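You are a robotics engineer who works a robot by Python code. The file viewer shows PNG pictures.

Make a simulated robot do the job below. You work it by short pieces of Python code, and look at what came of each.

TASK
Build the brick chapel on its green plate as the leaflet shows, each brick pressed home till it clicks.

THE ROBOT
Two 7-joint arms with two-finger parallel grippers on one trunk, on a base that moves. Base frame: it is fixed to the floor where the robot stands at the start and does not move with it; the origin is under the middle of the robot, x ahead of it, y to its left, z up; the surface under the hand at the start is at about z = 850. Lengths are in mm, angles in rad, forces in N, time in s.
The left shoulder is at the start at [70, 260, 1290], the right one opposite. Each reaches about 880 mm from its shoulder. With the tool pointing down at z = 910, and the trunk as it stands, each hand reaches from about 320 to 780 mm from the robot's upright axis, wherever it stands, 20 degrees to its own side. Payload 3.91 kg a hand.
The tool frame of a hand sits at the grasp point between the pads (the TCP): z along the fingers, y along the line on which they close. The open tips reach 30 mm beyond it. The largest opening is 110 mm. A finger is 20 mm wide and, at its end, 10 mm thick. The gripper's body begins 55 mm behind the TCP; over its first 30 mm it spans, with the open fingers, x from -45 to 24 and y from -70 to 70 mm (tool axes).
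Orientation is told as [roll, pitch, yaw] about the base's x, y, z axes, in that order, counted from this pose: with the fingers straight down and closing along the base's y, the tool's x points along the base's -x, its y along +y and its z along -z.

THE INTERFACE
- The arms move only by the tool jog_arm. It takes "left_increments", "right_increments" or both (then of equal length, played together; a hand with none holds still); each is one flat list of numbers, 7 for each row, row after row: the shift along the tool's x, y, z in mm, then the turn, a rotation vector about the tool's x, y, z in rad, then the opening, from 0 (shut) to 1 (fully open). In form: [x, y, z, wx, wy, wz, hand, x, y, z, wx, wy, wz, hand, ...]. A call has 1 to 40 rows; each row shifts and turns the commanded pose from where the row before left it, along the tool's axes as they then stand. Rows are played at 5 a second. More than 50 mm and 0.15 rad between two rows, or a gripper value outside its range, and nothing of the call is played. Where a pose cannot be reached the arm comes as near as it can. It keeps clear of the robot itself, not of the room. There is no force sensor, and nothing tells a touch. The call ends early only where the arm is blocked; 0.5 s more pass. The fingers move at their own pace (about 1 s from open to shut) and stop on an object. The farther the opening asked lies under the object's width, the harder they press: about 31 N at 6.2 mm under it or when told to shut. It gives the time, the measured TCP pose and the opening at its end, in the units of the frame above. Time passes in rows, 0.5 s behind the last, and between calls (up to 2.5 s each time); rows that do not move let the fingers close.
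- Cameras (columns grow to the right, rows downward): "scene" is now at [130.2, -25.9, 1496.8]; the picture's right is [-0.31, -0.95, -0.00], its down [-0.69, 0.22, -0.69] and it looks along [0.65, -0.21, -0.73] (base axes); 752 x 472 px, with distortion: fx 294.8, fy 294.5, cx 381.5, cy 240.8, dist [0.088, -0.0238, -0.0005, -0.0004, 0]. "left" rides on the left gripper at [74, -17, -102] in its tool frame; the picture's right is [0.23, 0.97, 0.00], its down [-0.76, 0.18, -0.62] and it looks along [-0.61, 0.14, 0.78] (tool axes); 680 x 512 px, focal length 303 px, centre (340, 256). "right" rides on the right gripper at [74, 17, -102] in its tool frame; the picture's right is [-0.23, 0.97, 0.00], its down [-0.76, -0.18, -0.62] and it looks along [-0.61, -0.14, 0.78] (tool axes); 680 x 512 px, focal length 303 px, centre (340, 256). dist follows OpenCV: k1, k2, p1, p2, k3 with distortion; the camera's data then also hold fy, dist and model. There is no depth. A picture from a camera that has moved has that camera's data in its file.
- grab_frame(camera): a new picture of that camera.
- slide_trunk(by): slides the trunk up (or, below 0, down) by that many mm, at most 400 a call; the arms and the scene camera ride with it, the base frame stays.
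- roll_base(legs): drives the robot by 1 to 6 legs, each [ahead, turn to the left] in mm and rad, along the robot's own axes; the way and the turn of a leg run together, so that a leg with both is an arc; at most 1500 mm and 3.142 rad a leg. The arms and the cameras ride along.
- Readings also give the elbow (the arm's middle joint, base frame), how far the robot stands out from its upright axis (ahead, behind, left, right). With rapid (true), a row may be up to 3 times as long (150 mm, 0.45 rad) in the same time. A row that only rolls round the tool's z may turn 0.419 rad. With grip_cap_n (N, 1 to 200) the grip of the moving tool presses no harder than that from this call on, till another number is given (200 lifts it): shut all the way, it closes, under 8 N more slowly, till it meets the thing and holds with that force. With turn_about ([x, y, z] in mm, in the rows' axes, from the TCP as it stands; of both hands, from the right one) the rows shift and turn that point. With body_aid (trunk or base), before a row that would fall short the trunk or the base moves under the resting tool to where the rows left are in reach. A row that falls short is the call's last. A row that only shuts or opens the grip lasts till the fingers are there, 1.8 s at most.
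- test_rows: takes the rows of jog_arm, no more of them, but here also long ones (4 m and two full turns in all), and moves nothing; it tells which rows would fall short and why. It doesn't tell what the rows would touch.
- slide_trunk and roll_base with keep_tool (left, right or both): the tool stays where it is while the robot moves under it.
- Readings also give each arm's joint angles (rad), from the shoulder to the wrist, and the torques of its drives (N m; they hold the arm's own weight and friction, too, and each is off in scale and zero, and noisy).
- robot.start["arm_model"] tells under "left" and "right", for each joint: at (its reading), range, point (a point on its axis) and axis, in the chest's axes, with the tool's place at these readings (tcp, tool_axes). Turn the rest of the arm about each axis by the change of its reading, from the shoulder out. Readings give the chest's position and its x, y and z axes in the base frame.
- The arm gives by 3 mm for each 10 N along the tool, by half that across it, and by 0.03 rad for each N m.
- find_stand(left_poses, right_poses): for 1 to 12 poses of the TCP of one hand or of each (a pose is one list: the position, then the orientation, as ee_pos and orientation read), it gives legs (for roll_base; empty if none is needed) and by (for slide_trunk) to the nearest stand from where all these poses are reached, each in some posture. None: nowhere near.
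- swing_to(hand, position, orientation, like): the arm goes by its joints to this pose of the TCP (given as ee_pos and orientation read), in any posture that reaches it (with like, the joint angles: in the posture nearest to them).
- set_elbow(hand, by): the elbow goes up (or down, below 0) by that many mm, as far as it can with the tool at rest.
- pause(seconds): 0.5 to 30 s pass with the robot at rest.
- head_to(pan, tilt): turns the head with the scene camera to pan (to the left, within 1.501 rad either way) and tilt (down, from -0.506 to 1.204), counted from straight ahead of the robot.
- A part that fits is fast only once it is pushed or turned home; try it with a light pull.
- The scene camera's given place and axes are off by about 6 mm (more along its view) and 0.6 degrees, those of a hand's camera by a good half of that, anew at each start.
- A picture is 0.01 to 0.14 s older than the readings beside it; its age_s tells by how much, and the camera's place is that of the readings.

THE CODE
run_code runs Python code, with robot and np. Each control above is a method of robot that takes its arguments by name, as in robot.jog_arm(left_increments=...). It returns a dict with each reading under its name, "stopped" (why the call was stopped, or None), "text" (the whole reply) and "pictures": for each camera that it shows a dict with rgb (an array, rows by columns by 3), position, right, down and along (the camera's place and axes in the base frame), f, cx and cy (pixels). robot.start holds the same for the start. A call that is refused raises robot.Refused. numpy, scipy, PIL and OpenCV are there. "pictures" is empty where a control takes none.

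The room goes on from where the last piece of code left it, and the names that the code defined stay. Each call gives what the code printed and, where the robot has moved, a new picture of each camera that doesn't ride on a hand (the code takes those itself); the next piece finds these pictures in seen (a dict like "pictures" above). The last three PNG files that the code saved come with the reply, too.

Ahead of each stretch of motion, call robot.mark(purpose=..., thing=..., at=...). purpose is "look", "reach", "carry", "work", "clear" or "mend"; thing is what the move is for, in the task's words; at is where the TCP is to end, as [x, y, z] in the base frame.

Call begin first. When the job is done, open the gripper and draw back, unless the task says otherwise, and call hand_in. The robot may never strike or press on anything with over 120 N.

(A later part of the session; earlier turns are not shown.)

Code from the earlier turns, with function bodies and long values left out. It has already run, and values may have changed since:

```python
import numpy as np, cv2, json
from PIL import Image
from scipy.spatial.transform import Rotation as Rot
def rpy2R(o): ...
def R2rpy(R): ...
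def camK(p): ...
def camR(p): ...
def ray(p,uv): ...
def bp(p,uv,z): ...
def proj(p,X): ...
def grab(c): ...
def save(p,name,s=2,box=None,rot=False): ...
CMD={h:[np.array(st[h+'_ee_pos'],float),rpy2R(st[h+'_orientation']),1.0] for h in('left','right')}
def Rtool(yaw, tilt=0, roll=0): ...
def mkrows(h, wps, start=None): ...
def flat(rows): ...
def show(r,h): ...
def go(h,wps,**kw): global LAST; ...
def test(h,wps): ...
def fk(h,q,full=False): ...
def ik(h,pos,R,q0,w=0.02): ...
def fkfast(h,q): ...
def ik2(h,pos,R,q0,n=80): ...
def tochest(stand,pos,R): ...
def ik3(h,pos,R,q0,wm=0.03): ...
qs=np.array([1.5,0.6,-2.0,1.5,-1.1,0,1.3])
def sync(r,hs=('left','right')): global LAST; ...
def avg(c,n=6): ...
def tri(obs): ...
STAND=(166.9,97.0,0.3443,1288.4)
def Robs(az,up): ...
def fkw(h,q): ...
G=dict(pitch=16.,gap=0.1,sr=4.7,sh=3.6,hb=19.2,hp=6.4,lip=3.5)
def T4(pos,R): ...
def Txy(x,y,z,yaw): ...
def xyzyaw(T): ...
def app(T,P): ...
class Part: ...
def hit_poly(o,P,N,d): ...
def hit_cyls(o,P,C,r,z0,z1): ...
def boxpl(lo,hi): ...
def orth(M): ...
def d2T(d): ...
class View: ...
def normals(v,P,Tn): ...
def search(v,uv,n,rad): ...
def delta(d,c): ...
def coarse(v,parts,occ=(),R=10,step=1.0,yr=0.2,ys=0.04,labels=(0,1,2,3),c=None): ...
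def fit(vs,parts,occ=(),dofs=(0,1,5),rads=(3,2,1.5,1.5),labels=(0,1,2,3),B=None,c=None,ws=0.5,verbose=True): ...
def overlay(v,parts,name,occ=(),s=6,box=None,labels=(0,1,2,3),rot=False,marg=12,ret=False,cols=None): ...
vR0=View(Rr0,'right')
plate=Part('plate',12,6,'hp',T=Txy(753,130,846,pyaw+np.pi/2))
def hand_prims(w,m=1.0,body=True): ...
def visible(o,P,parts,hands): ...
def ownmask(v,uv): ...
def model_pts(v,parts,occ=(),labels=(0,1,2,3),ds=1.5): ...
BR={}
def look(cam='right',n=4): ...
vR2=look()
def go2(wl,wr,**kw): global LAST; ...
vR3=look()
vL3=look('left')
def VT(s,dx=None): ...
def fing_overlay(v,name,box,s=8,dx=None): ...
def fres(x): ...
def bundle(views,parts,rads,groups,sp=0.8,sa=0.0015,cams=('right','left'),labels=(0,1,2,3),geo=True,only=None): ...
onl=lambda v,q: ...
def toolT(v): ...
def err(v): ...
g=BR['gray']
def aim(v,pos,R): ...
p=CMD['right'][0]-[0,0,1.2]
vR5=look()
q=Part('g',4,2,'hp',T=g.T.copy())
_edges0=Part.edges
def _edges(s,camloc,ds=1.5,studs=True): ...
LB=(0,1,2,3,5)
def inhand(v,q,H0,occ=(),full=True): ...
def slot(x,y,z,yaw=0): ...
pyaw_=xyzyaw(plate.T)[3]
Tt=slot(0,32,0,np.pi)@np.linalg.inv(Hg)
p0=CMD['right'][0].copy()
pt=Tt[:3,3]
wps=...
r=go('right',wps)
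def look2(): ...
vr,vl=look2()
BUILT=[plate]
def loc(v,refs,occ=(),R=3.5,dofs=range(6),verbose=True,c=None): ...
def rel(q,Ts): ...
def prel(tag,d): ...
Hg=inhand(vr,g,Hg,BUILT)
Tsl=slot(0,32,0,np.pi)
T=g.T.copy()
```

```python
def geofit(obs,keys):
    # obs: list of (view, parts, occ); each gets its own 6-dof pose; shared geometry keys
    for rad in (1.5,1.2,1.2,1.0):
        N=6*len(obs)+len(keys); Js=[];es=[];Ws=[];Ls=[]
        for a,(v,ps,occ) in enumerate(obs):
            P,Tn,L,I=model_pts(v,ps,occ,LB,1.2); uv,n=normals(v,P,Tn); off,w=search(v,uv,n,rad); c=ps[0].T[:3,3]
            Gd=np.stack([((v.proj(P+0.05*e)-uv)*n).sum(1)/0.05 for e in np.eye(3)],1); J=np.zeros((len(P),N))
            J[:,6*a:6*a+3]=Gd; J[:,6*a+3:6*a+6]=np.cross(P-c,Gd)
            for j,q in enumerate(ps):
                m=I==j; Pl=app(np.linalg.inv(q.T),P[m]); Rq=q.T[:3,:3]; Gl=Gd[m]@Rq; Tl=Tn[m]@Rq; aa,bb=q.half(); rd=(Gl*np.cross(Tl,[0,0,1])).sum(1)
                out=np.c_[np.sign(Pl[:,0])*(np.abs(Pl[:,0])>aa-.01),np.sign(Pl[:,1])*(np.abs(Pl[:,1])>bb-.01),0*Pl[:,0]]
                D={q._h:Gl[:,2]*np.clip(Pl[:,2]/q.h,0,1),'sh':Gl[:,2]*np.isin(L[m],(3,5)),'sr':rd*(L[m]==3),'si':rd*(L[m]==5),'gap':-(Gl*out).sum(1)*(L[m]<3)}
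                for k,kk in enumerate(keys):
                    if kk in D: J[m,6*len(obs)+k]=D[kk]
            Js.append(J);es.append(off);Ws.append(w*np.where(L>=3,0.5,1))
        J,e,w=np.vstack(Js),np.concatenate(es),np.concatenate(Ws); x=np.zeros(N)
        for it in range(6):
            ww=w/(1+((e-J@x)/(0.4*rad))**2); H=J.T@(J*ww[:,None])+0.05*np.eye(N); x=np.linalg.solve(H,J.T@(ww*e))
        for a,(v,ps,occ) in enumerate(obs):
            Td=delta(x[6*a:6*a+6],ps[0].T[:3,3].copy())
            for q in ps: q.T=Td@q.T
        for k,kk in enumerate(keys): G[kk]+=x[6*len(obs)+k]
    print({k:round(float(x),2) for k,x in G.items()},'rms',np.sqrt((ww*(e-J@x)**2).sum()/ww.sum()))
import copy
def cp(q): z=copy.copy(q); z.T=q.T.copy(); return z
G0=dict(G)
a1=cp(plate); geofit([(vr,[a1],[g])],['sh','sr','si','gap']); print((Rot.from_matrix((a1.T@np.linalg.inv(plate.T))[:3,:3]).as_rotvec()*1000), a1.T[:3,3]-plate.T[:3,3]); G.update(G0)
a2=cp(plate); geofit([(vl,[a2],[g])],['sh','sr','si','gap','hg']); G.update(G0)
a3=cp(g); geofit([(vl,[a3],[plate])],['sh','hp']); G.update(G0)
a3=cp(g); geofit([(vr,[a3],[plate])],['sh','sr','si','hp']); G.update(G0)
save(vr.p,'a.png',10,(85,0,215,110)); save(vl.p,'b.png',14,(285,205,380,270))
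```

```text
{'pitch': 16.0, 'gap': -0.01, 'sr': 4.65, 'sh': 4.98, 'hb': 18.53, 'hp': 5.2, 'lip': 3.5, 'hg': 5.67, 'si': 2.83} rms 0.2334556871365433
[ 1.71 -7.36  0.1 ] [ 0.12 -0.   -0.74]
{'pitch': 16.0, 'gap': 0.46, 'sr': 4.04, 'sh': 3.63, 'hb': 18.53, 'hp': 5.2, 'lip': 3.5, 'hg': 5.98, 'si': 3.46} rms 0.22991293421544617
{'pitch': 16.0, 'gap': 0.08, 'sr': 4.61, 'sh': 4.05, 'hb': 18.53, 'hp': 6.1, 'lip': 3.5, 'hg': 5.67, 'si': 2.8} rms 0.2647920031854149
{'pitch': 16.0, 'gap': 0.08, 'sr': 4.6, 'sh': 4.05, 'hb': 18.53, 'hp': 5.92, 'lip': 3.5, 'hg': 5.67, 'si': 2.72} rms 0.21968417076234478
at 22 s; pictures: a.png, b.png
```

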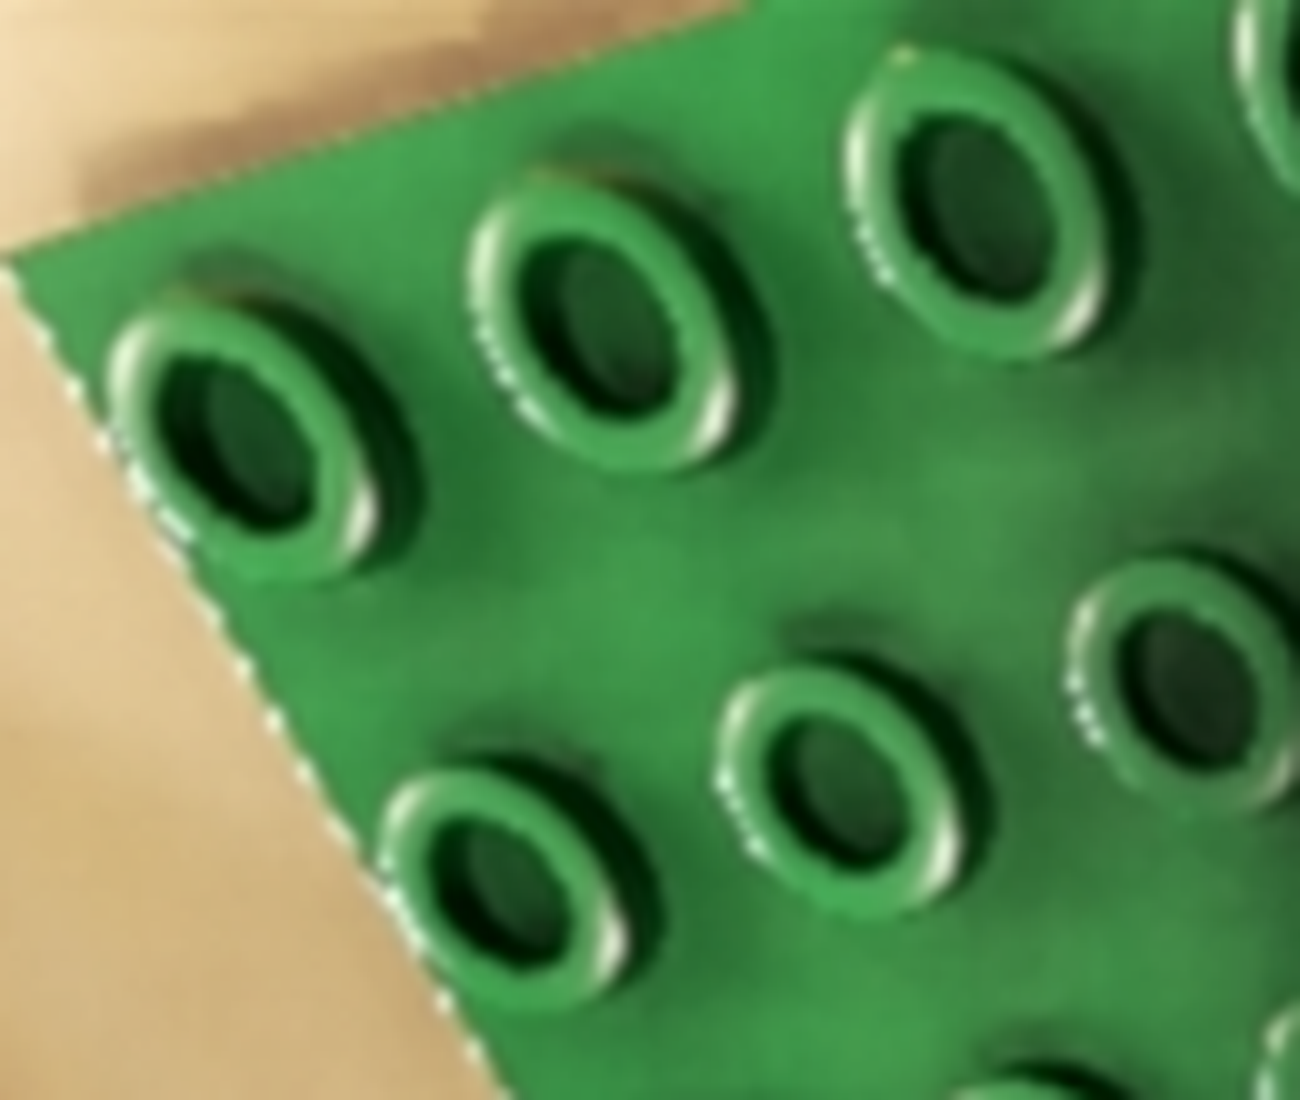

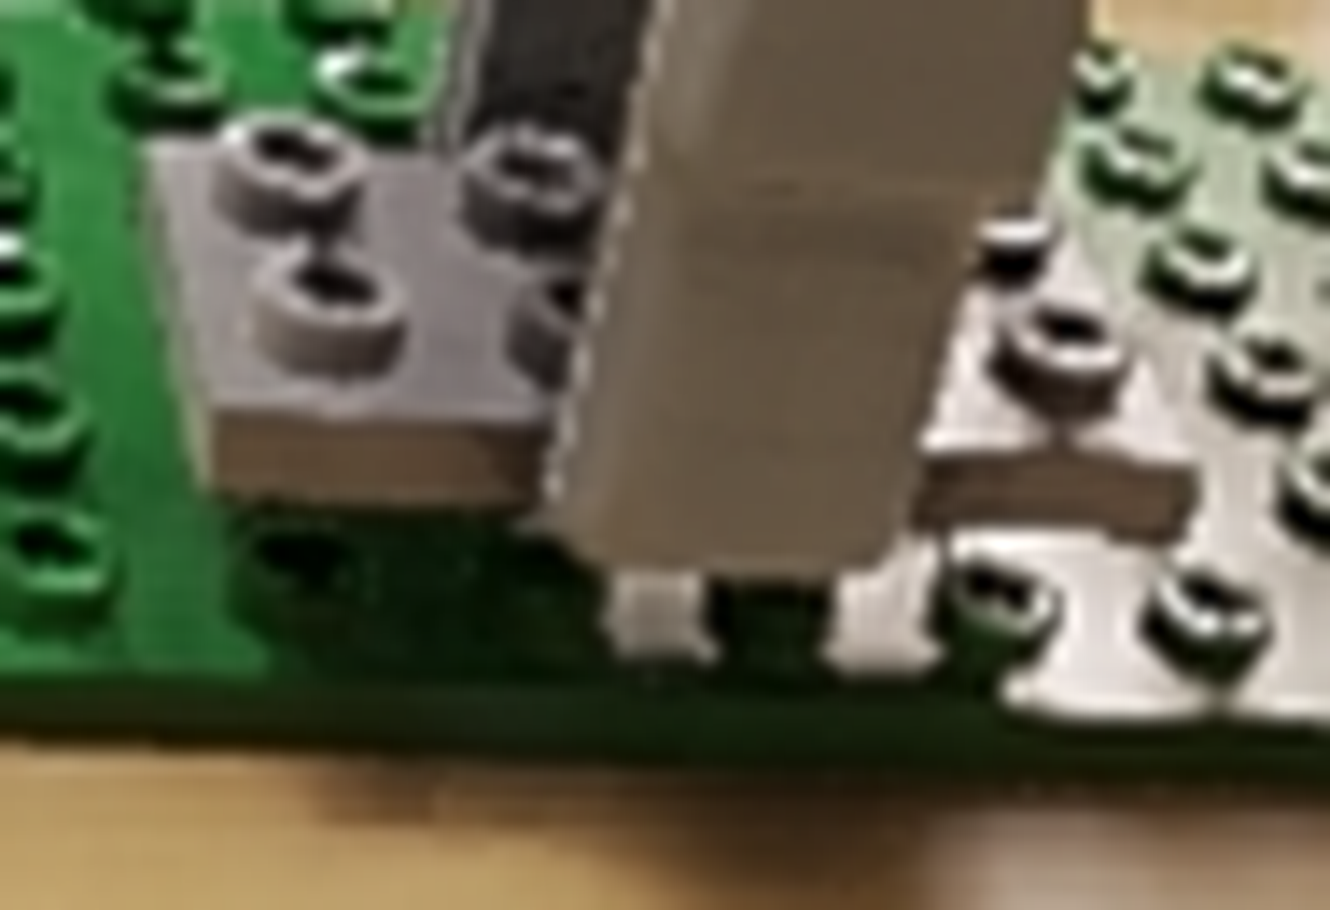

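```python
plate.T[2,3]+=G['hg']-6.2
G.update(hp=6.2,hg=6.2,hb=19.1,sh=4.5,sr=4.65,si=2.8,gap=0.08)
for q in BR.values():
    if q is not g: q.T[2,3]=855.0
def labs(v): return LB if v.cam=='right' else (0,1,2,3)
def loc(v,refs,occ=(),R=3.5,dofs=(0,1,2,5),verbose=True,c=None):
    Ts=[q.T.copy() for q in refs]; ws=0.5 if v.cam=='right' else 0.25
    if R>0: coarse(v,refs,occ,R=R,step=.7,yr=0.0,ys=0.01,labels=(0,1,2,3))
    fit(v,refs,occ,dofs=(0,1,2,5),rads=(2.5,1.5),labels=labs(v),verbose=False,c=c,ws=ws)
    rms=fit(v,refs,occ,dofs=dofs,rads=(1.5,1.2,1.2),labels=labs(v),verbose=False,c=c,ws=ws)
    Td=refs[0].T@np.linalg.inv(Ts[0])
    for q,T in zip(refs,Ts): q.T=T
    v.fix=np.linalg.inv(v.tool)@np.linalg.inv(Td)@v.tool@v.fix
    if verbose: print('loc',v.cam,'shift',app(Td,Ts[0][:3,3])-Ts[0][:3,3],'rot',(Rot.from_matrix(Td[:3,:3]).as_rotvec()*1000).round(1),'rms %.2f'%rms)
    return Td
Tsl=slot(0,32,0,np.pi)
Hg=T4([1.0,0.62,31.2],np.diag([1,-1,-1.]))
for dofs in((0,1,2,5),range(6)):
    vr.fix=np.eye(4); g.T=toolT(vr)@Hg; loc(vr,BUILT,[g],dofs=dofs)
    for full in(False,True):
        H=inhand(vr,g,Hg,BUILT,full); prel('R',rel(g,Tsl))
    vl.fix=vL3.fix.copy(); vl.other=(toolT(vr),vr.w); loc(vl,BUILT,[g],dofs=dofs)
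    T=g.T.copy(); fit(vl,[g],BUILT,dofs=(0,2),B=plate.T[:3,:3],labels=(0,1,2,3),ws=.25,rads=(2,1.5,1.2),verbose=False); prel('L',rel(g,Tsl)); g.T=T
```

```text
loc right shift [-1.67 -1.72 -0.34] rot [0.  0.  2.1] rms 0.28
in hand [ 0.94  0.54 31.78] rot [-0.0, 0.0, -0.0008] rms 0.26
R d(left,front,up) 2.13 2.29 15.60  rot mrad 7.0 -2.5 0.7
in hand [ 0.97  0.5  31.74] rot [0.0065, 0.0013, -0.0001] rms 0.26
R d(left,front,up) 2.10 2.24 15.64  rot mrad 0.5 -1.2 -0.0
loc left shift [ 0.84  0.99 -0.8 ] rot [ 0.   0.  -2.1] rms 0.25
L d(left,front,up) 1.48 2.24 15.64  rot mrad 0.5 -1.2 -0.0
loc right shift [-1.73 -1.75 -0.16] rot [2.1 8.4 1.6] rms 0.25
in hand [ 0.94  0.54 31.79] rot [-0.0, -0.0, -0.0008] rms 0.26
R d(left,front,up) 2.15 2.42 15.11  rot mrad -1.6 -2.9 1.2
in hand [ 0.97  0.49 31.74] rot [0.0071, 0.0016, -0.0001] rms 0.26
R d(left,front,up) 2.11 2.37 15.16  rot mrad -8.7 -1.3 0.5
loc left shift [ 0.1   1.26 -0.42] rot [3.9 3.4 1.1] rms 0.24
L d(left,front,up) 1.92 2.37 15.70  rot mrad -8.7 -1.3 0.5
at 22 s; pictures: none, as the robot has not moved
```

```python
def shift(d,rot=(0,0,0)):
    B=plate.T[:3,:3]; return CMD['right'][0]+B@np.array(d,float), Rot.from_rotvec(B@np.array(rot,float)).as_matrix()@CMD['right'][1]
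def measure(q,H,Tsl,name='a.png',full=False,pics=True):
    global vr,vl
    vr,vl=look2(); q.T=toolT(vr)@H
    loc(vr,BUILT,[q],dofs=range(6)); H2=inhand(vr,q,H,BUILT,full); dR=rel(q,Tsl); prel('R',dR)
    vl.other=(toolT(vr),vr.w); loc(vl,BUILT,[q],R=2.1)
    T=q.T.copy(); fit(vl,[q],BUILT,dofs=(0,2),B=plate.T[:3,:3],labels=(0,1,2,3),ws=.25,rads=(2,1.5,1.2),verbose=False); dL=rel(q,Tsl); prel('L',dL)
    if pics: both(q,T,name)
    q.T=T
    return dR,dL,H2
def crop(v,c,hw,hh,s):
    u=v.proj(c)[0]; x0=int(np.clip(u[0]-hw,0,680-2*hw)); y0=int(np.clip(u[1]-hh,0,512-2*hh)); return (x0,y0,x0+2*hw,y0+2*hh)
def both(q,TR,name):
    c=q.T[:3,3]+[0,0,q.h/2]; bl=crop(vl,c,60,40,6); br=crop(vr,c,60,90,6)
    ps=[x for x in BUILT if x is not q]+[q]; cols=[(255,0,255)]*(len(ps)-1)+[(0,255,255)]
    A=overlay(vl,ps,'',s=6,box=bl,ret=True,cols=cols,labels=(0,1,2)); A0=np.array(Image.fromarray(vl.p['rgb']).crop(bl).resize((720,480),Image.LANCZOS))
    TL=q.T; q.T=TR; Bm=overlay(vr,ps,'',s=16/3,box=br,ret=True,cols=cols); q.T=TL
    Lm=np.vstack([A0,A]); Bm=cv2.resize(Bm,(640,960)); Image.fromarray(np.hstack([Lm,Bm])).save(name)
Hg=T4([0.95,0.52,31.75],np.diag([1,-1,-1.]))
p,R=shift([-2.0,-2.3,-9.3])
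r=go('right',[(p,R,None,5)])
dR,dL,Hg=measure(g,Hg,Tsl)
```

```text
right t 22.4 pos [719.3, 133.6, 894.2] ori [0.004, -0.003, 1.278] w 30.8 stopped None | meas-cmd [-1.05  0.5   0.93] [0.004, 0.003, 0.002]
tool(cam)-cmd [-0.94  0.92  0.87] [0.0038, 0.003, 0.0005]
loc right shift [-0.18 -0.91  0.14] rot [3.2 4.2 1.5] rms 0.24
in hand [ 0.97  0.53 31.68] rot [-0.0, -0.0, -0.0002] rms 0.25
R d(left,front,up) -0.30 -1.00 5.84  rot mrad -1.0 -0.9 -0.8
loc left shift [ 1.1   0.57 -0.97] rot [ 0.   0.  -2.1] rms 0.25
L d(left,front,up) -1.10 -1.00 6.13  rot mrad -1.0 -0.9 -0.8
at 22 s; pictures: scene, a.png
```

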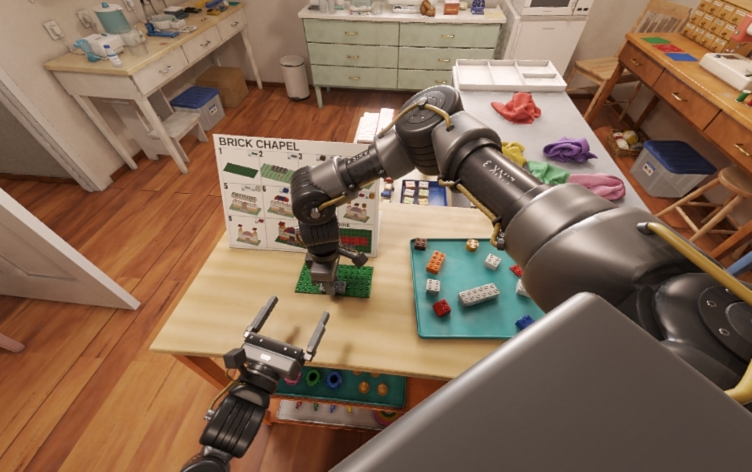

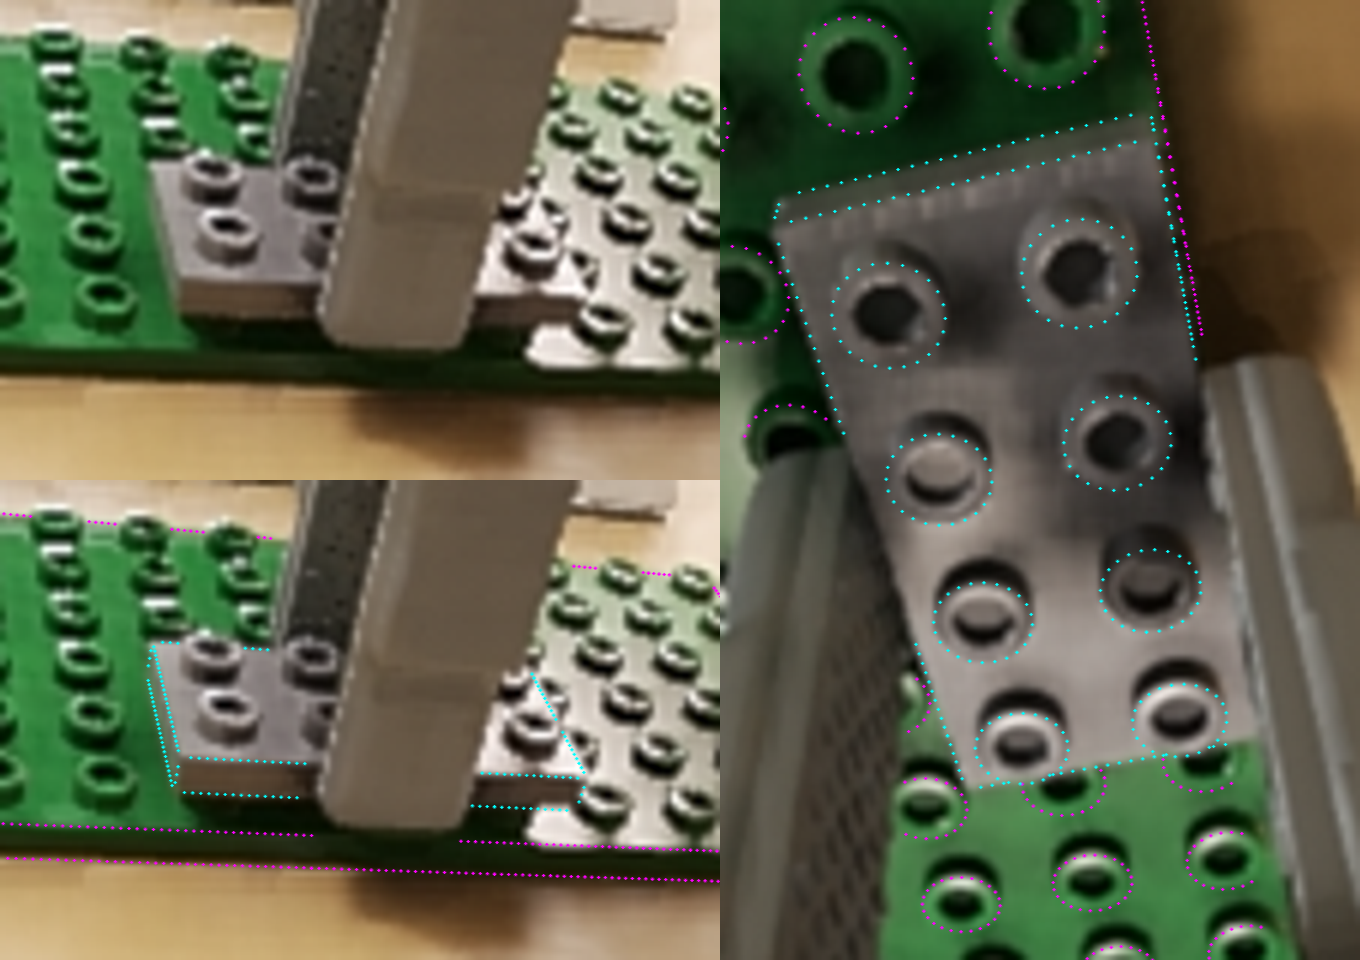

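```python
p,R=shift([0.4,0.8,-0.6])
r=go('right',[(p,R,None,5),(p-[0,0,3.4],R,None,1.8)])
print(r['right_joint torques'])
dR,dL,H=measure(g,Hg,Tsl)
```

```text
right t 23.3 pos [718.8, 133.3, 891.9] ori [0.004, -0.003, 1.278] w 30.8 stopped None | meas-cmd [-0.9  -0.41  2.63] [0.004, 0.003, 0.002]
[20.59, -0.23, 7.0, -0.79, 0.21, -0.29, 0.25]
tool(cam)-cmd [-1.45 -0.59  1.65] [0.0035, 0.003, 0.0015]
loc right shift [-0.58 -2.62 -0.62] rot [2.4 4.9 3.4] rms 0.24
in hand [ 0.92  0.53 31.78] rot [-0.0, -0.0, -0.0001] rms 0.25
R d(left,front,up) 0.35 -0.05 3.26  rot mrad -1.6 -1.6 -1.8
loc left shift [ 0.99  0.01 -1.01] rot [ 0.   0.  -1.1] rms 0.24
L d(left,front,up) -0.43 -0.05 3.67  rot mrad -1.6 -1.6 -1.8
at 23 s; pictures: scene, a.png
```

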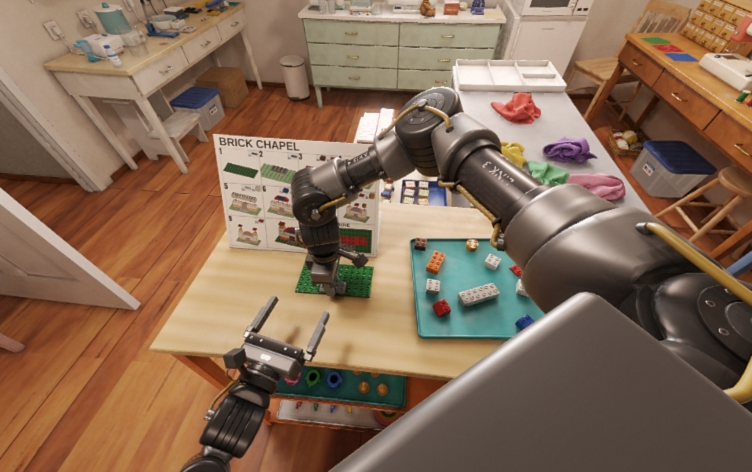

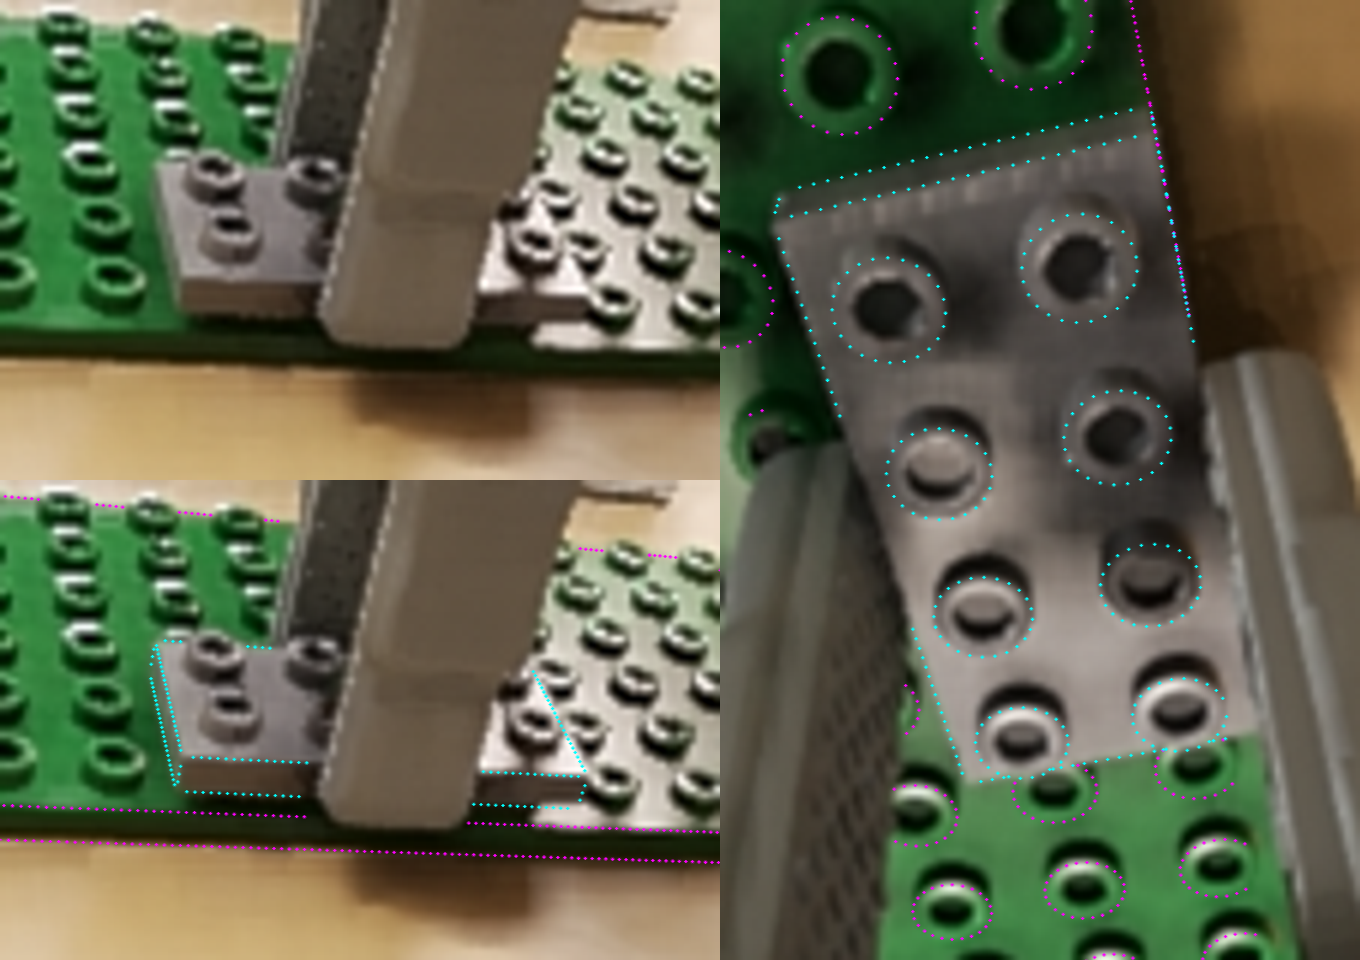

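```python
pc=CMD['right'][0].copy(); B=plate.T[:3,:3]
cen=pc+B@np.array([-0.95,0.5,0])
robot.mark(purpose='work',thing='grey 2x4 plate',at=(cen+[0,0,7]).tolist())
r=go('right',[(pc+[0,0,1.5],None,None,5),(None,None,38/110,5,1),(pc+[0,0,15],None,None,14),(cen+[0,0,15],None,8/110,5,1),(None,None,None,5,2),(cen+[0,0,11],None,None,5),(cen+[0,0,1.0],None,None,2.5)])
print(r['right_joint torques'])
def check(q,Tsl,name='a.png',pics=True,z0=1.0,useR=True):
    global vr,vl
    vr,vl=look2(); q.T=Tsl.copy(); q.T[2,3]+=z0; refs=[x for x in BUILT if x is not q]
    loc(vr,refs,[q],dofs=range(6))
    fit(vr,[q],refs,dofs=(0,1,2,5),rads=(2.5,2,1.5,1.2),labels=LB,verbose=False); dR=rel(q,Tsl); prel('R',dR); TR=q.T.copy()
    vl.other=(toolT(vr),vr.w); loc(vl,refs,[q],R=2.1); q.T=Tsl.copy(); q.T[2,3]+=z0
    fit(vl,[q],refs,dofs=(0,2),B=plate.T[:3,:3],labels=(0,1,2,3),ws=.25,rads=(3,2,1.5,1.2),verbose=False); dL=rel(q,Tsl); prel('L',dL)
    if pics: both(q,TR,name)
    print('tool z',toolT(vr)[2,3],'cmd',CMD['right'][0][2])
    return dR,dL
dR,dL=check(g,Tsl)
```

```text
right t 26.3 pos [717.9, 133.6, 899.9] ori [0.0, -0.003, 1.277] w 7.5 stopped None | meas-cmd [-1.05  0.65  9.63] [0.0029, -0.0009, 0.0009]
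[13.5, -1.32, 3.46, -0.72, 0.98, -0.29, 0.13]
tool(cam)-cmd [-0.64  0.9   9.28] [0.0039, -0.0022, 0.0009]
loc right shift [ 0.22 -1.24  0.25] rot [5.4 6.9 3.2] rms 0.23
R d(left,front,up) 0.44 -0.09 1.81  rot mrad 0.0 0.0 -4.2
loc left shift [ 0.52 -0.05  0.  ] rot [0.  0.  0.4] rms 0.24
L d(left,front,up) -0.43 0.00 2.75  rot mrad 0.0 0.0 0.0
tool z 899.0349899111841 cmd 890.2665103045466
at 26 s; pictures: scene, a.png
```

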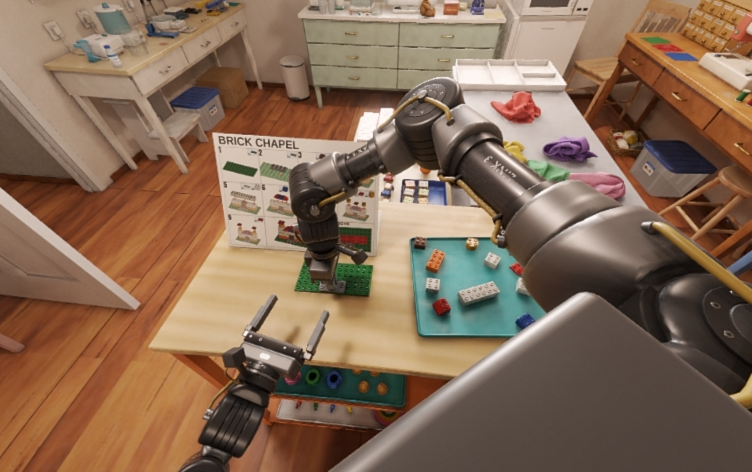

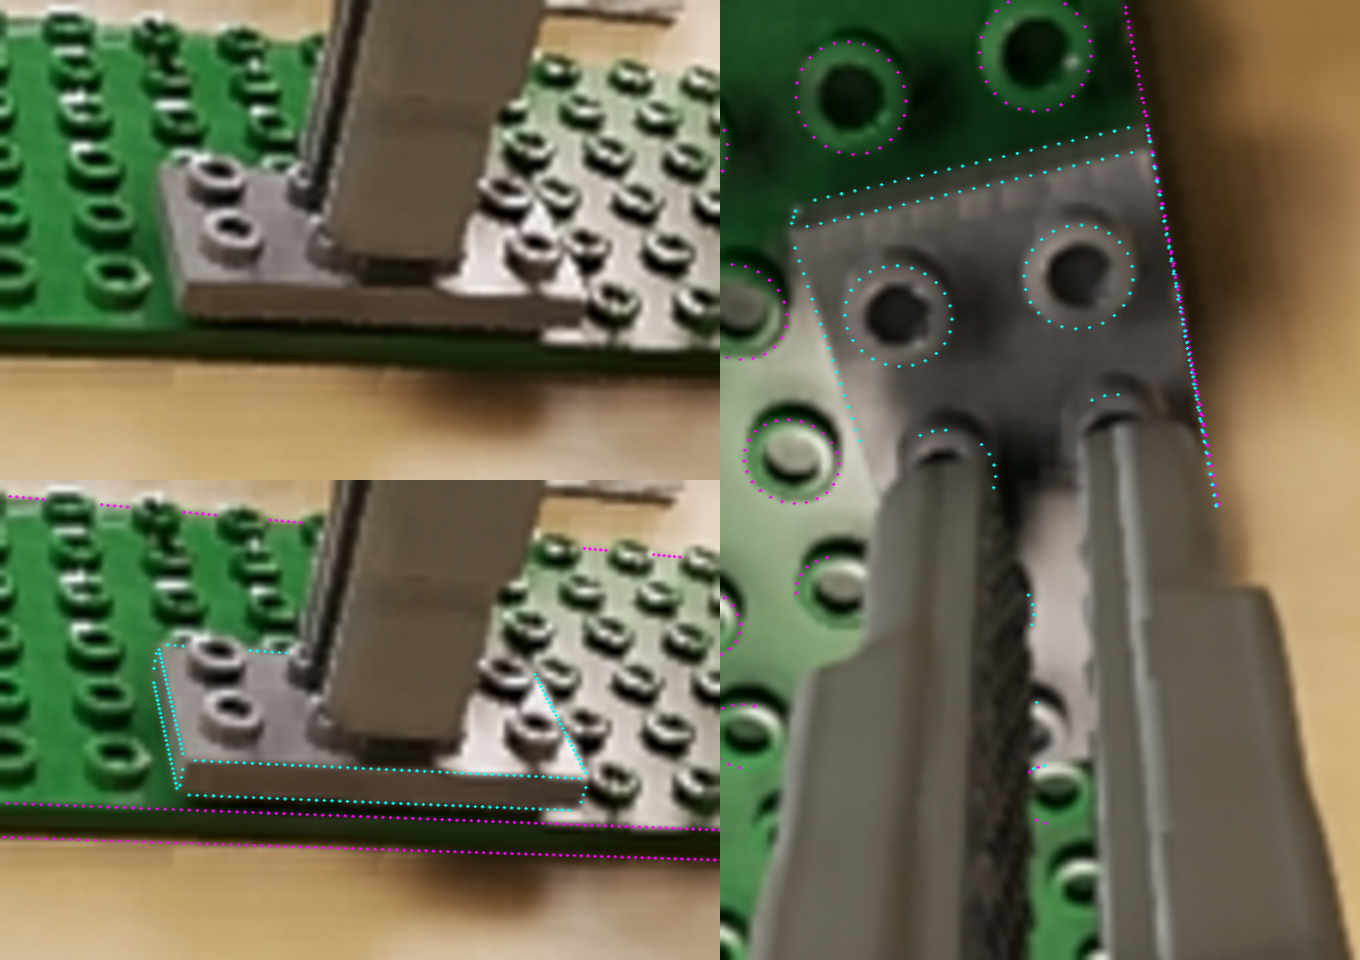

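```python
def force(r):
    q=np.array(r['right_joint angles']); p,R,J,P=fkfast('right',q); return J[2]/1000
r=go('right',[(CMD['right'][0]-[0,0,6],None,None,2)])
print(r['right_joint torques'],force(r))
dR,dL=check(g,Tsl)
```

```text
right t 27.2 pos [719.9, 132.0, 896.3] ori [-0.002, -0.003, 1.277] w 7.5 stopped None | meas-cmd [ 0.95 -0.95 12.03] [0.0023, -0.0028, 0.0009]
[9.91, -1.74, 2.39, -1.02, 1.23, -0.5, 0.22] [ 0.46  0.    0.23 -0.02  0.   -0.   -0.  ]
tool(cam)-cmd [-0.73  0.04 13.5 ] [0.0007, -0.0006, -0.0]
loc right shift [-0.01 -2.3   1.08] rot [3.5 9.5 2. ] rms 0.24
R d(left,front,up) 0.37 -0.07 -0.59  rot mrad 0.0 0.0 -2.4
loc left shift [ 1.65 -0.01 -0.21] rot [0.  0.  0.4] rms 0.25
L d(left,front,up) -0.45 -0.00 0.22  rot mrad 0.0 0.0 0.0
tool z 896.371596455778 cmd 884.2665103045466
at 27 s; pictures: scene, a.png
```

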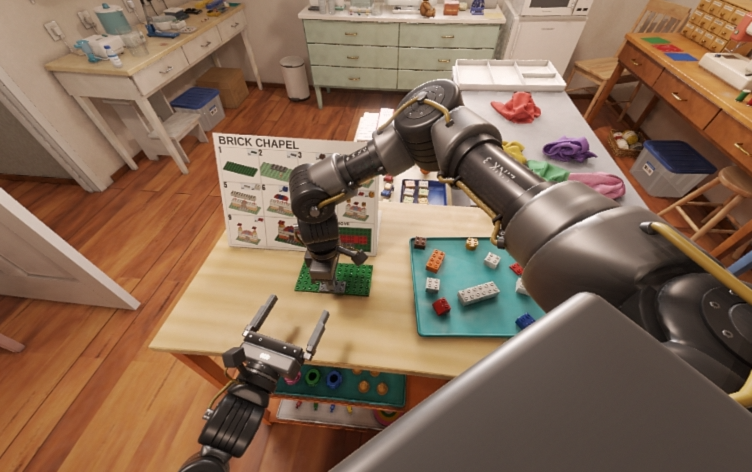

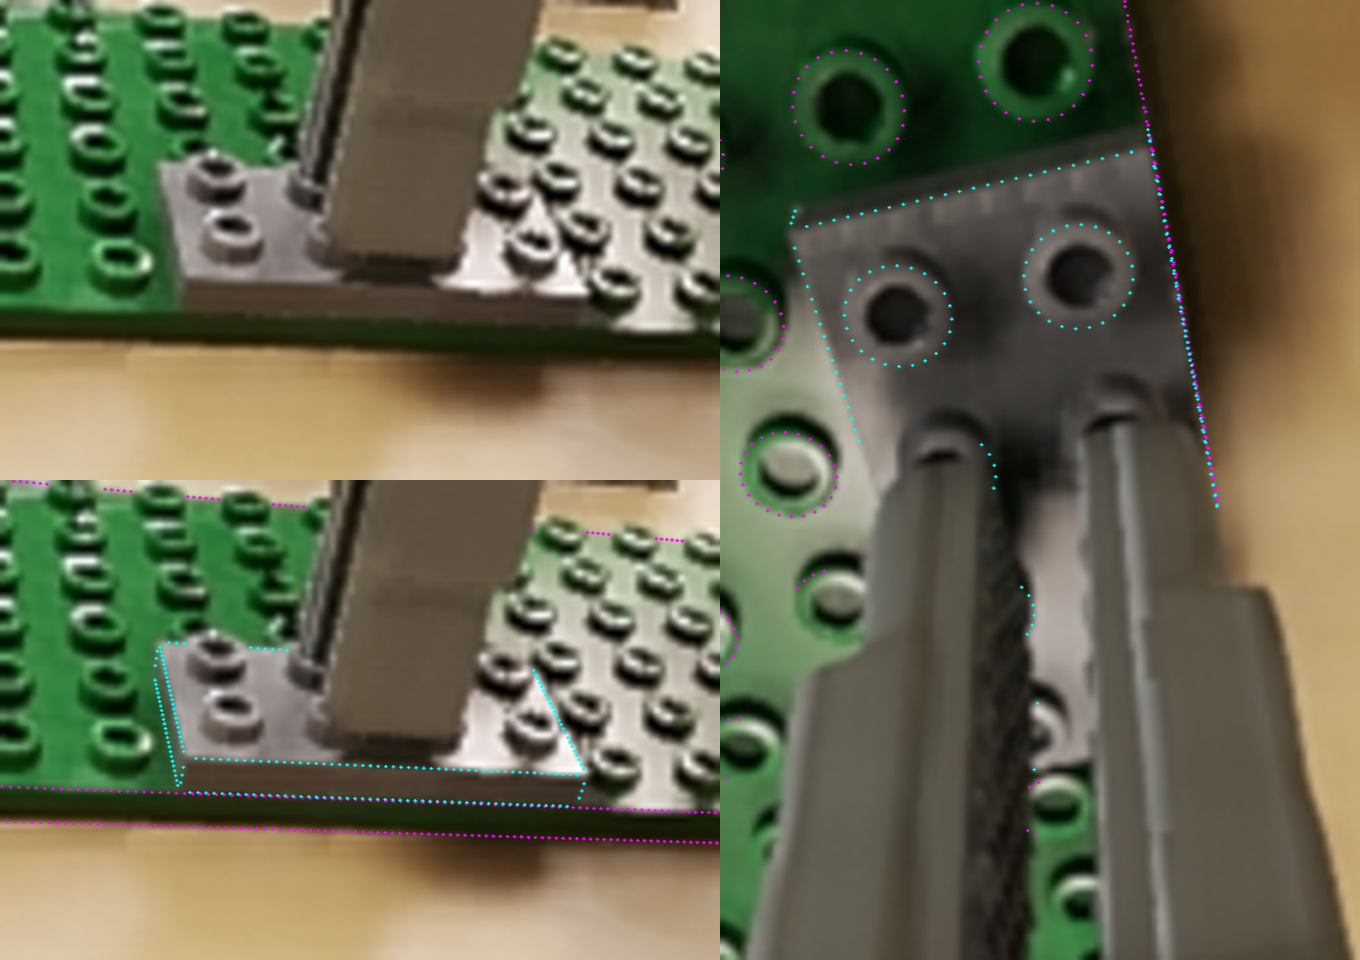

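```python
g.T=Tsl.copy(); BUILT.append(g); TRAY=[q for q in BR.values() if q is not g]
def yaw_of(R): return np.arctan2(-R[1,0],-R[0,0])
YAW={'cur':yaw_of(CMD['right'][1])}
def arc(p0,y0,p1,y1,z0,z1,zc,grip=None,g0=None,vmax=46):
    # vertical lift to z0, flowing arc (top zc) to z1 above p1, then down to p1
    p0=np.array(p0,float);p1=np.array(p1,float); w=[]
    if z0>p0[2]+1: w.append((np.r_[p0[:2],z0],None,g0,25))
    else: z0=p0[2]
    D=np.linalg.norm(p1[:2]-p0[:2]); n=int(max(4,np.ceil(1.35*D/vmax)+1,np.ceil(1.35*abs(y1-y0)/0.135)+1))
    t=np.linspace(0,1,n+1); vel=np.minimum(1,np.minimum((np.arange(n)+.6)/(0.27*n),(n-np.arange(n)-.4)/(0.27*n))); s=np.r_[0,np.cumsum(vel)]/vel.sum()
    for i in range(1,n+1):
        ti=t[i]; up=np.sin(min(1,ti/0.35)*np.pi/2); dn=np.sin(min(1,(1-ti)/0.35)*np.pi/2)
        z=z0+(zc-z0)*up if ti<0.5 else z1+(zc-z1)*dn
        w.append((np.r_[p0[:2]+(p1[:2]-p0[:2])*s[i],z],Rtool(y0+(y1-y0)*s[i]),grip,49.5))
    if z1>p1[2]+0.5: w.append((p1,Rtool(y1),grip,14))
    return w
def poly(q):
    a,b=q.half()
    if q.kind=='round': t=np.arange(16)*np.pi/8; return app(q.T,np.c_[a*np.cos(t),a*np.sin(t),0*t])[:,:2]
    return app(q.T,[[-a,-b,0],[a,-b,0],[a,b,0],[-a,b,0]])[:,:2]
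def clearance(q,yaw,w=46,c=None):
    T=T4(np.r_[q.T[:2,3] if c is None else c,0],Rtool(yaw)); pts=app(T,[[x,s*y,0] for s in(1,-1) for x in(-10,-5,0,5,10) for y in(w/2,w/2+5,w/2+11)])[:,:2]; best=(99,'')
    for o in TRAY:
        if o is q: continue
        d=min(-cv2.pointPolygonTest(poly(o).astype(np.float32),(float(a),float(b)),True) for a,b in pts); best=min(best,(round(d,1),o.name))
    d=min(cv2.pointPolygonTest(RIM.astype(np.float32),(float(a),float(b)),True) for a,b in pts)
    return best,round(d,1)
# inner foot of the tray rim
far=vR2.bp(np.array([[20,575],[870,440]])/2,856); lf=vR3.bp(np.array([[1195,20],[1075,450]])/2,856); print(far,lf)
c0=vR0.bp(np.array([[430,188],[1322,155],[518,520]])/2,858); print(c0)
def inter(a,b,c,d):
    t=np.linalg.solve(np.c_[(b-a)[:2],(c-d)[:2]],(c-a)[:2]); return (a+(b-a)*t[0])[:2]
RIM=np.array([inter(*far,*lf),inter(*far,c0[0],c0[2]),c0[0][:2],inter(*lf,c0[0],c0[1])]); print(RIM)
for q in TRAY:
    y=xyzyaw(q.T)[3]; per=np.pi if (q.nx>2 or q.kind=='slope') else np.pi/2; out=[]
    for k in range(-4,5):
        yy=y+k*per
        if -0.9<yy<4.6: out.append((round(yy,2),clearance(q,yy),round(ik3('right',*tochest(STAND,np.r_[q.T[:2,3],890],Rtool(yy)),np.r_[qs[:6],2.6-yy])[2],2)))
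    print(q.name,q.T[:2,3],'yaw %.2f'%y,[(float(a),b[0],b[1],float(c)) for a,b,c in out])
```

```text
[[ 735.71 -614.2   856.  ]
 [ 829.53 -149.53  856.  ]] [[693.6  -72.01 856.  ]
 [800.66 -96.5  856.  ]]
[[ 442.86 -604.15  858.  ]
 [ 554.86  -48.72  858.  ]
 [ 716.71 -657.95  858.  ]]
[[ 838.49 -105.15]
 [ 726.49 -659.87]
 [ 442.86 -604.15]
 [ 556.49  -40.65]]
brownL [ 811.41 -127.03] yaw 1.15 [(-0.42, (14.3, 'orangeL'), -7.9, 0.09), (1.15, (27.9, 'orangeL'), -13.2, 0.34), (2.72, (14.3, 'orangeL'), -7.9, 0.34), (4.29, (27.9, 'orangeL'), -13.2, 0.35)]
orangeL [ 739.38 -148.68] yaw 2.46 [(-0.68, (22.8, 'brownL'), 29.6, 0.0), (2.46, (22.8, 'brownL'), 29.6, 0.33)]
white22a [ 665.98 -115.78] yaw 1.17 [(-0.4, (23.8, 'slopeL'), 13.6, 0.0), (1.17, (10.6, 'slopeL'), 33.0, 0.32), (2.74, (23.8, 'slopeL'), 13.6, 0.32), (4.31, (10.6, 'slopeL'), 33.0, 0.32)]
slopeL [ 604.79 -117.15] yaw 1.75 [(1.75, (5.9, 'white22a'), 27.2, 0.25)]
yellowL [ 776.68 -268.47] yaw 1.37 [(-0.2, (27.0, 'white22b'), 18.2, 0.29), (1.37, (24.4, 'white22b'), -5.7, 0.32), (2.94, (27.0, 'white22b'), 18.2, 0.32), (4.51, (24.4, 'white22b'), -5.7, 0.34)]
white26 [ 622.05 -218.77] yaw 1.69 [(1.69, (64.4, 'blue'), 64.1, 0.29)]
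white22b [ 710.69 -297.82] yaw 0.74 [(-0.83, (10.2, 'redpB'), 58.9, 0.0), (0.74, (29.4, 'redpA'), 53.8, 0.31), (2.31, (10.2, 'redpB'), 58.9, 0.31), (3.88, (29.4, 'redpA'), 53.8, 0.31)]
redpA [ 737.33 -377.09] yaw -0.14 [(-0.14, (31.3, 'white22b'), 33.5, 0.31), (1.43, (7.4, 'redpB'), 10.8, 0.32), (3.0, (31.3, 'white22b'), 33.5, 0.32), (4.57, (7.4, 'redpB'), 10.8, 0.34)]
redpB [ 677.2 -357.1] yaw 0.29 [(0.29, (17.7, 'white22c'), 83.5, 0.33), (1.86, (11.4, 'redpA'), 73.5, 0.34), (3.43, (17.7, 'white22c'), 83.5, 0.34)]
white22c [ 619.24 -338.36] yaw 1.02 [(-0.55, (23.2, 'orangeR'), 99.2, 0.19), (1.02, (4.2, 'redpB'), 85.0, 0.44), (2.59, (23.2, 'orangeR'), 99.2, 0.44), (4.16, (4.2, 'redpB'), 85.0, 0.44)]
blue [ 528.52 -292.4 ] yaw 0.32 [(0.32, (44.8, 'orangeR'), -3.1, 0.2), (1.89, (52.8, 'white26'), -12.2, 0.2), (3.46, (44.8, 'orangeR'), -3.1, 0.2)]
white22d [ 662.05 -449.14] yaw 0.45 [(0.45, (17.5, 'white24far'), 76.3, 0.55), (2.02, (33.2, 'white24near'), 71.8, 0.55), (3.59, (17.5, 'white24far'), 76.3, 0.56)]
orangeR [ 556.63 -395.91] yaw 2.89 [(-0.25, (31.5, 'white22c'), 58.7, 0.48), (2.89, (31.5, 'white22c'), 58.7, 0.48)]
white24far [ 667.45 -534.4 ] yaw 1.75 [(1.75, (36.5, 'white24near'), 47.4, 0.5)]
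white24near [ 570.35 -494.36] yaw -0.19 [(-0.19, (26.4, 'brownR'), 92.9, 0.75), (2.95, (26.4, 'brownR'), 92.9, 0.73)]
yellowR [ 709.86 -601.85] yaw -0.22 [(-0.22, (19.1, 'white24far'), 17.1, 0.45), (1.35, (19.6, 'white24far'), -6.4, 0.46), (2.92, (19.1, 'white24far'), 17.1, 0.46), (4.49, (19.6, 'white24far'), -6.4, 0.01)]
slopeR [ 498.83 -461.84] yaw 0.77 [(0.77, (10.8, 'white24near'), -7.0, 0.54), (3.91, (10.8, 'white24near'), -7.0, 0.54)]
brownR [ 508.95 -524.98] yaw 1.23 [(-0.34, (7.6, 'white24near'), 34.4, 0.68), (1.23, (19.3, 'white24near'), 14.1, 0.67), (2.8, (7.6, 'white24near'), 34.4, 0.67), (4.37, (19.3, 'white24near'), 14.1, 0.54)]
redpC [ 534.38 -586.02] yaw 1.10 [(-0.47, (22.6, 'brownR'), -0.0, 0.74), (1.1, (18.7, 'brownR'), 16.4, 0.74), (2.67, (22.6, 'brownR'), -0.0, 0.74), (4.24, (18.7, 'brownR'), 16.4, 0.64)]
at 27 s; pictures: none, as the robot has not moved
```

```python
ZF=855.0
def top_z(): return max((q.T[2,3]+q.h+G['sh']) for q in BUILT)
def reach(q,yaw,label,w=46,lift=None,g0=None):
    p0=CMD['right'][0].copy(); y0=YAW['cur']; p1=np.r_[q.T[:2,3],ZF+19.1+4.5+30+10]
    z0=max(top_z()+30+8,p0[2]) if lift is None else lift
    zc=max(z0,p1[2])+22
    robot.mark(purpose='reach',thing=label,at=[*p1[:2],ZF+38])
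    r=go('right',arc(p0,y0,p1,yaw,z0,p1[2]+8,zc,grip=w/110,g0=g0)); YAW['cur']=yaw
    return locate(q)
def locate(q,name='a.png'):
    global vr
    vr=look(); occ=[o for o in TRAY if o is not q]
    coarse(vr,[q],occ,R=5,step=.6,yr=0.06,ys=0.03,labels=LB); fit(vr,[q],occ,rads=(2,1.5,1.2),labels=LB,verbose=False)
    fit(vr,[q],occ,dofs=(0,1,2,5),rads=(1.5,1.2),labels=LB)
    overlay(vr,[q],name,occ,s=5,marg=45)
p=CMD['right'][0].copy(); p[2]=top_z()+30+8
robot.mark(purpose='clear',thing='grey 2x4 plate',at=p.tolist())
r=go('right',[(p,None,None,11)])
q=BR['orangeL']; reach(q,xyzyaw(q.T)[3],'orange 2x4 brick')
vl=look('left'); loc(vl,BUILT); overlay(vl,BUILT,'b.png',s=7,labels=(0,1,2)); save(vl.p,'c.png',7,(210,185,430,275))
```

```text
right t 28.1 pos [717.2, 132.8, 905.9] ori [0.001, -0.002, 1.277] w 7.5 stopped None | meas-cmd [-1.75 -0.15  0.87] [0.0022, 0.0004, 0.0009]
right t 31.5 pos [740.5, -147.7, 918.5] ori [-0.001, -0.005, 2.46] w 45.7 stopped None | meas-cmd [ 1.12  0.98 -0.1 ] [0.0039, 0.0033, -0.002]
tool(cam)-cmd [-0.85  0.97  0.9 ] [0.0032, 0.0045, -0.0038]
fit orangeL xyz [ 738.71 -149.93  856.76] yaw 2.4623 n 461 w 210 rms 0.23 sd [0.05 0.06 0.14 0.03]
loc left shift [1.2  0.06 0.37] rot [0.  0.  3.6] rms 0.24
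at 31 s; pictures: scene, a.png, b.png, c.png
```

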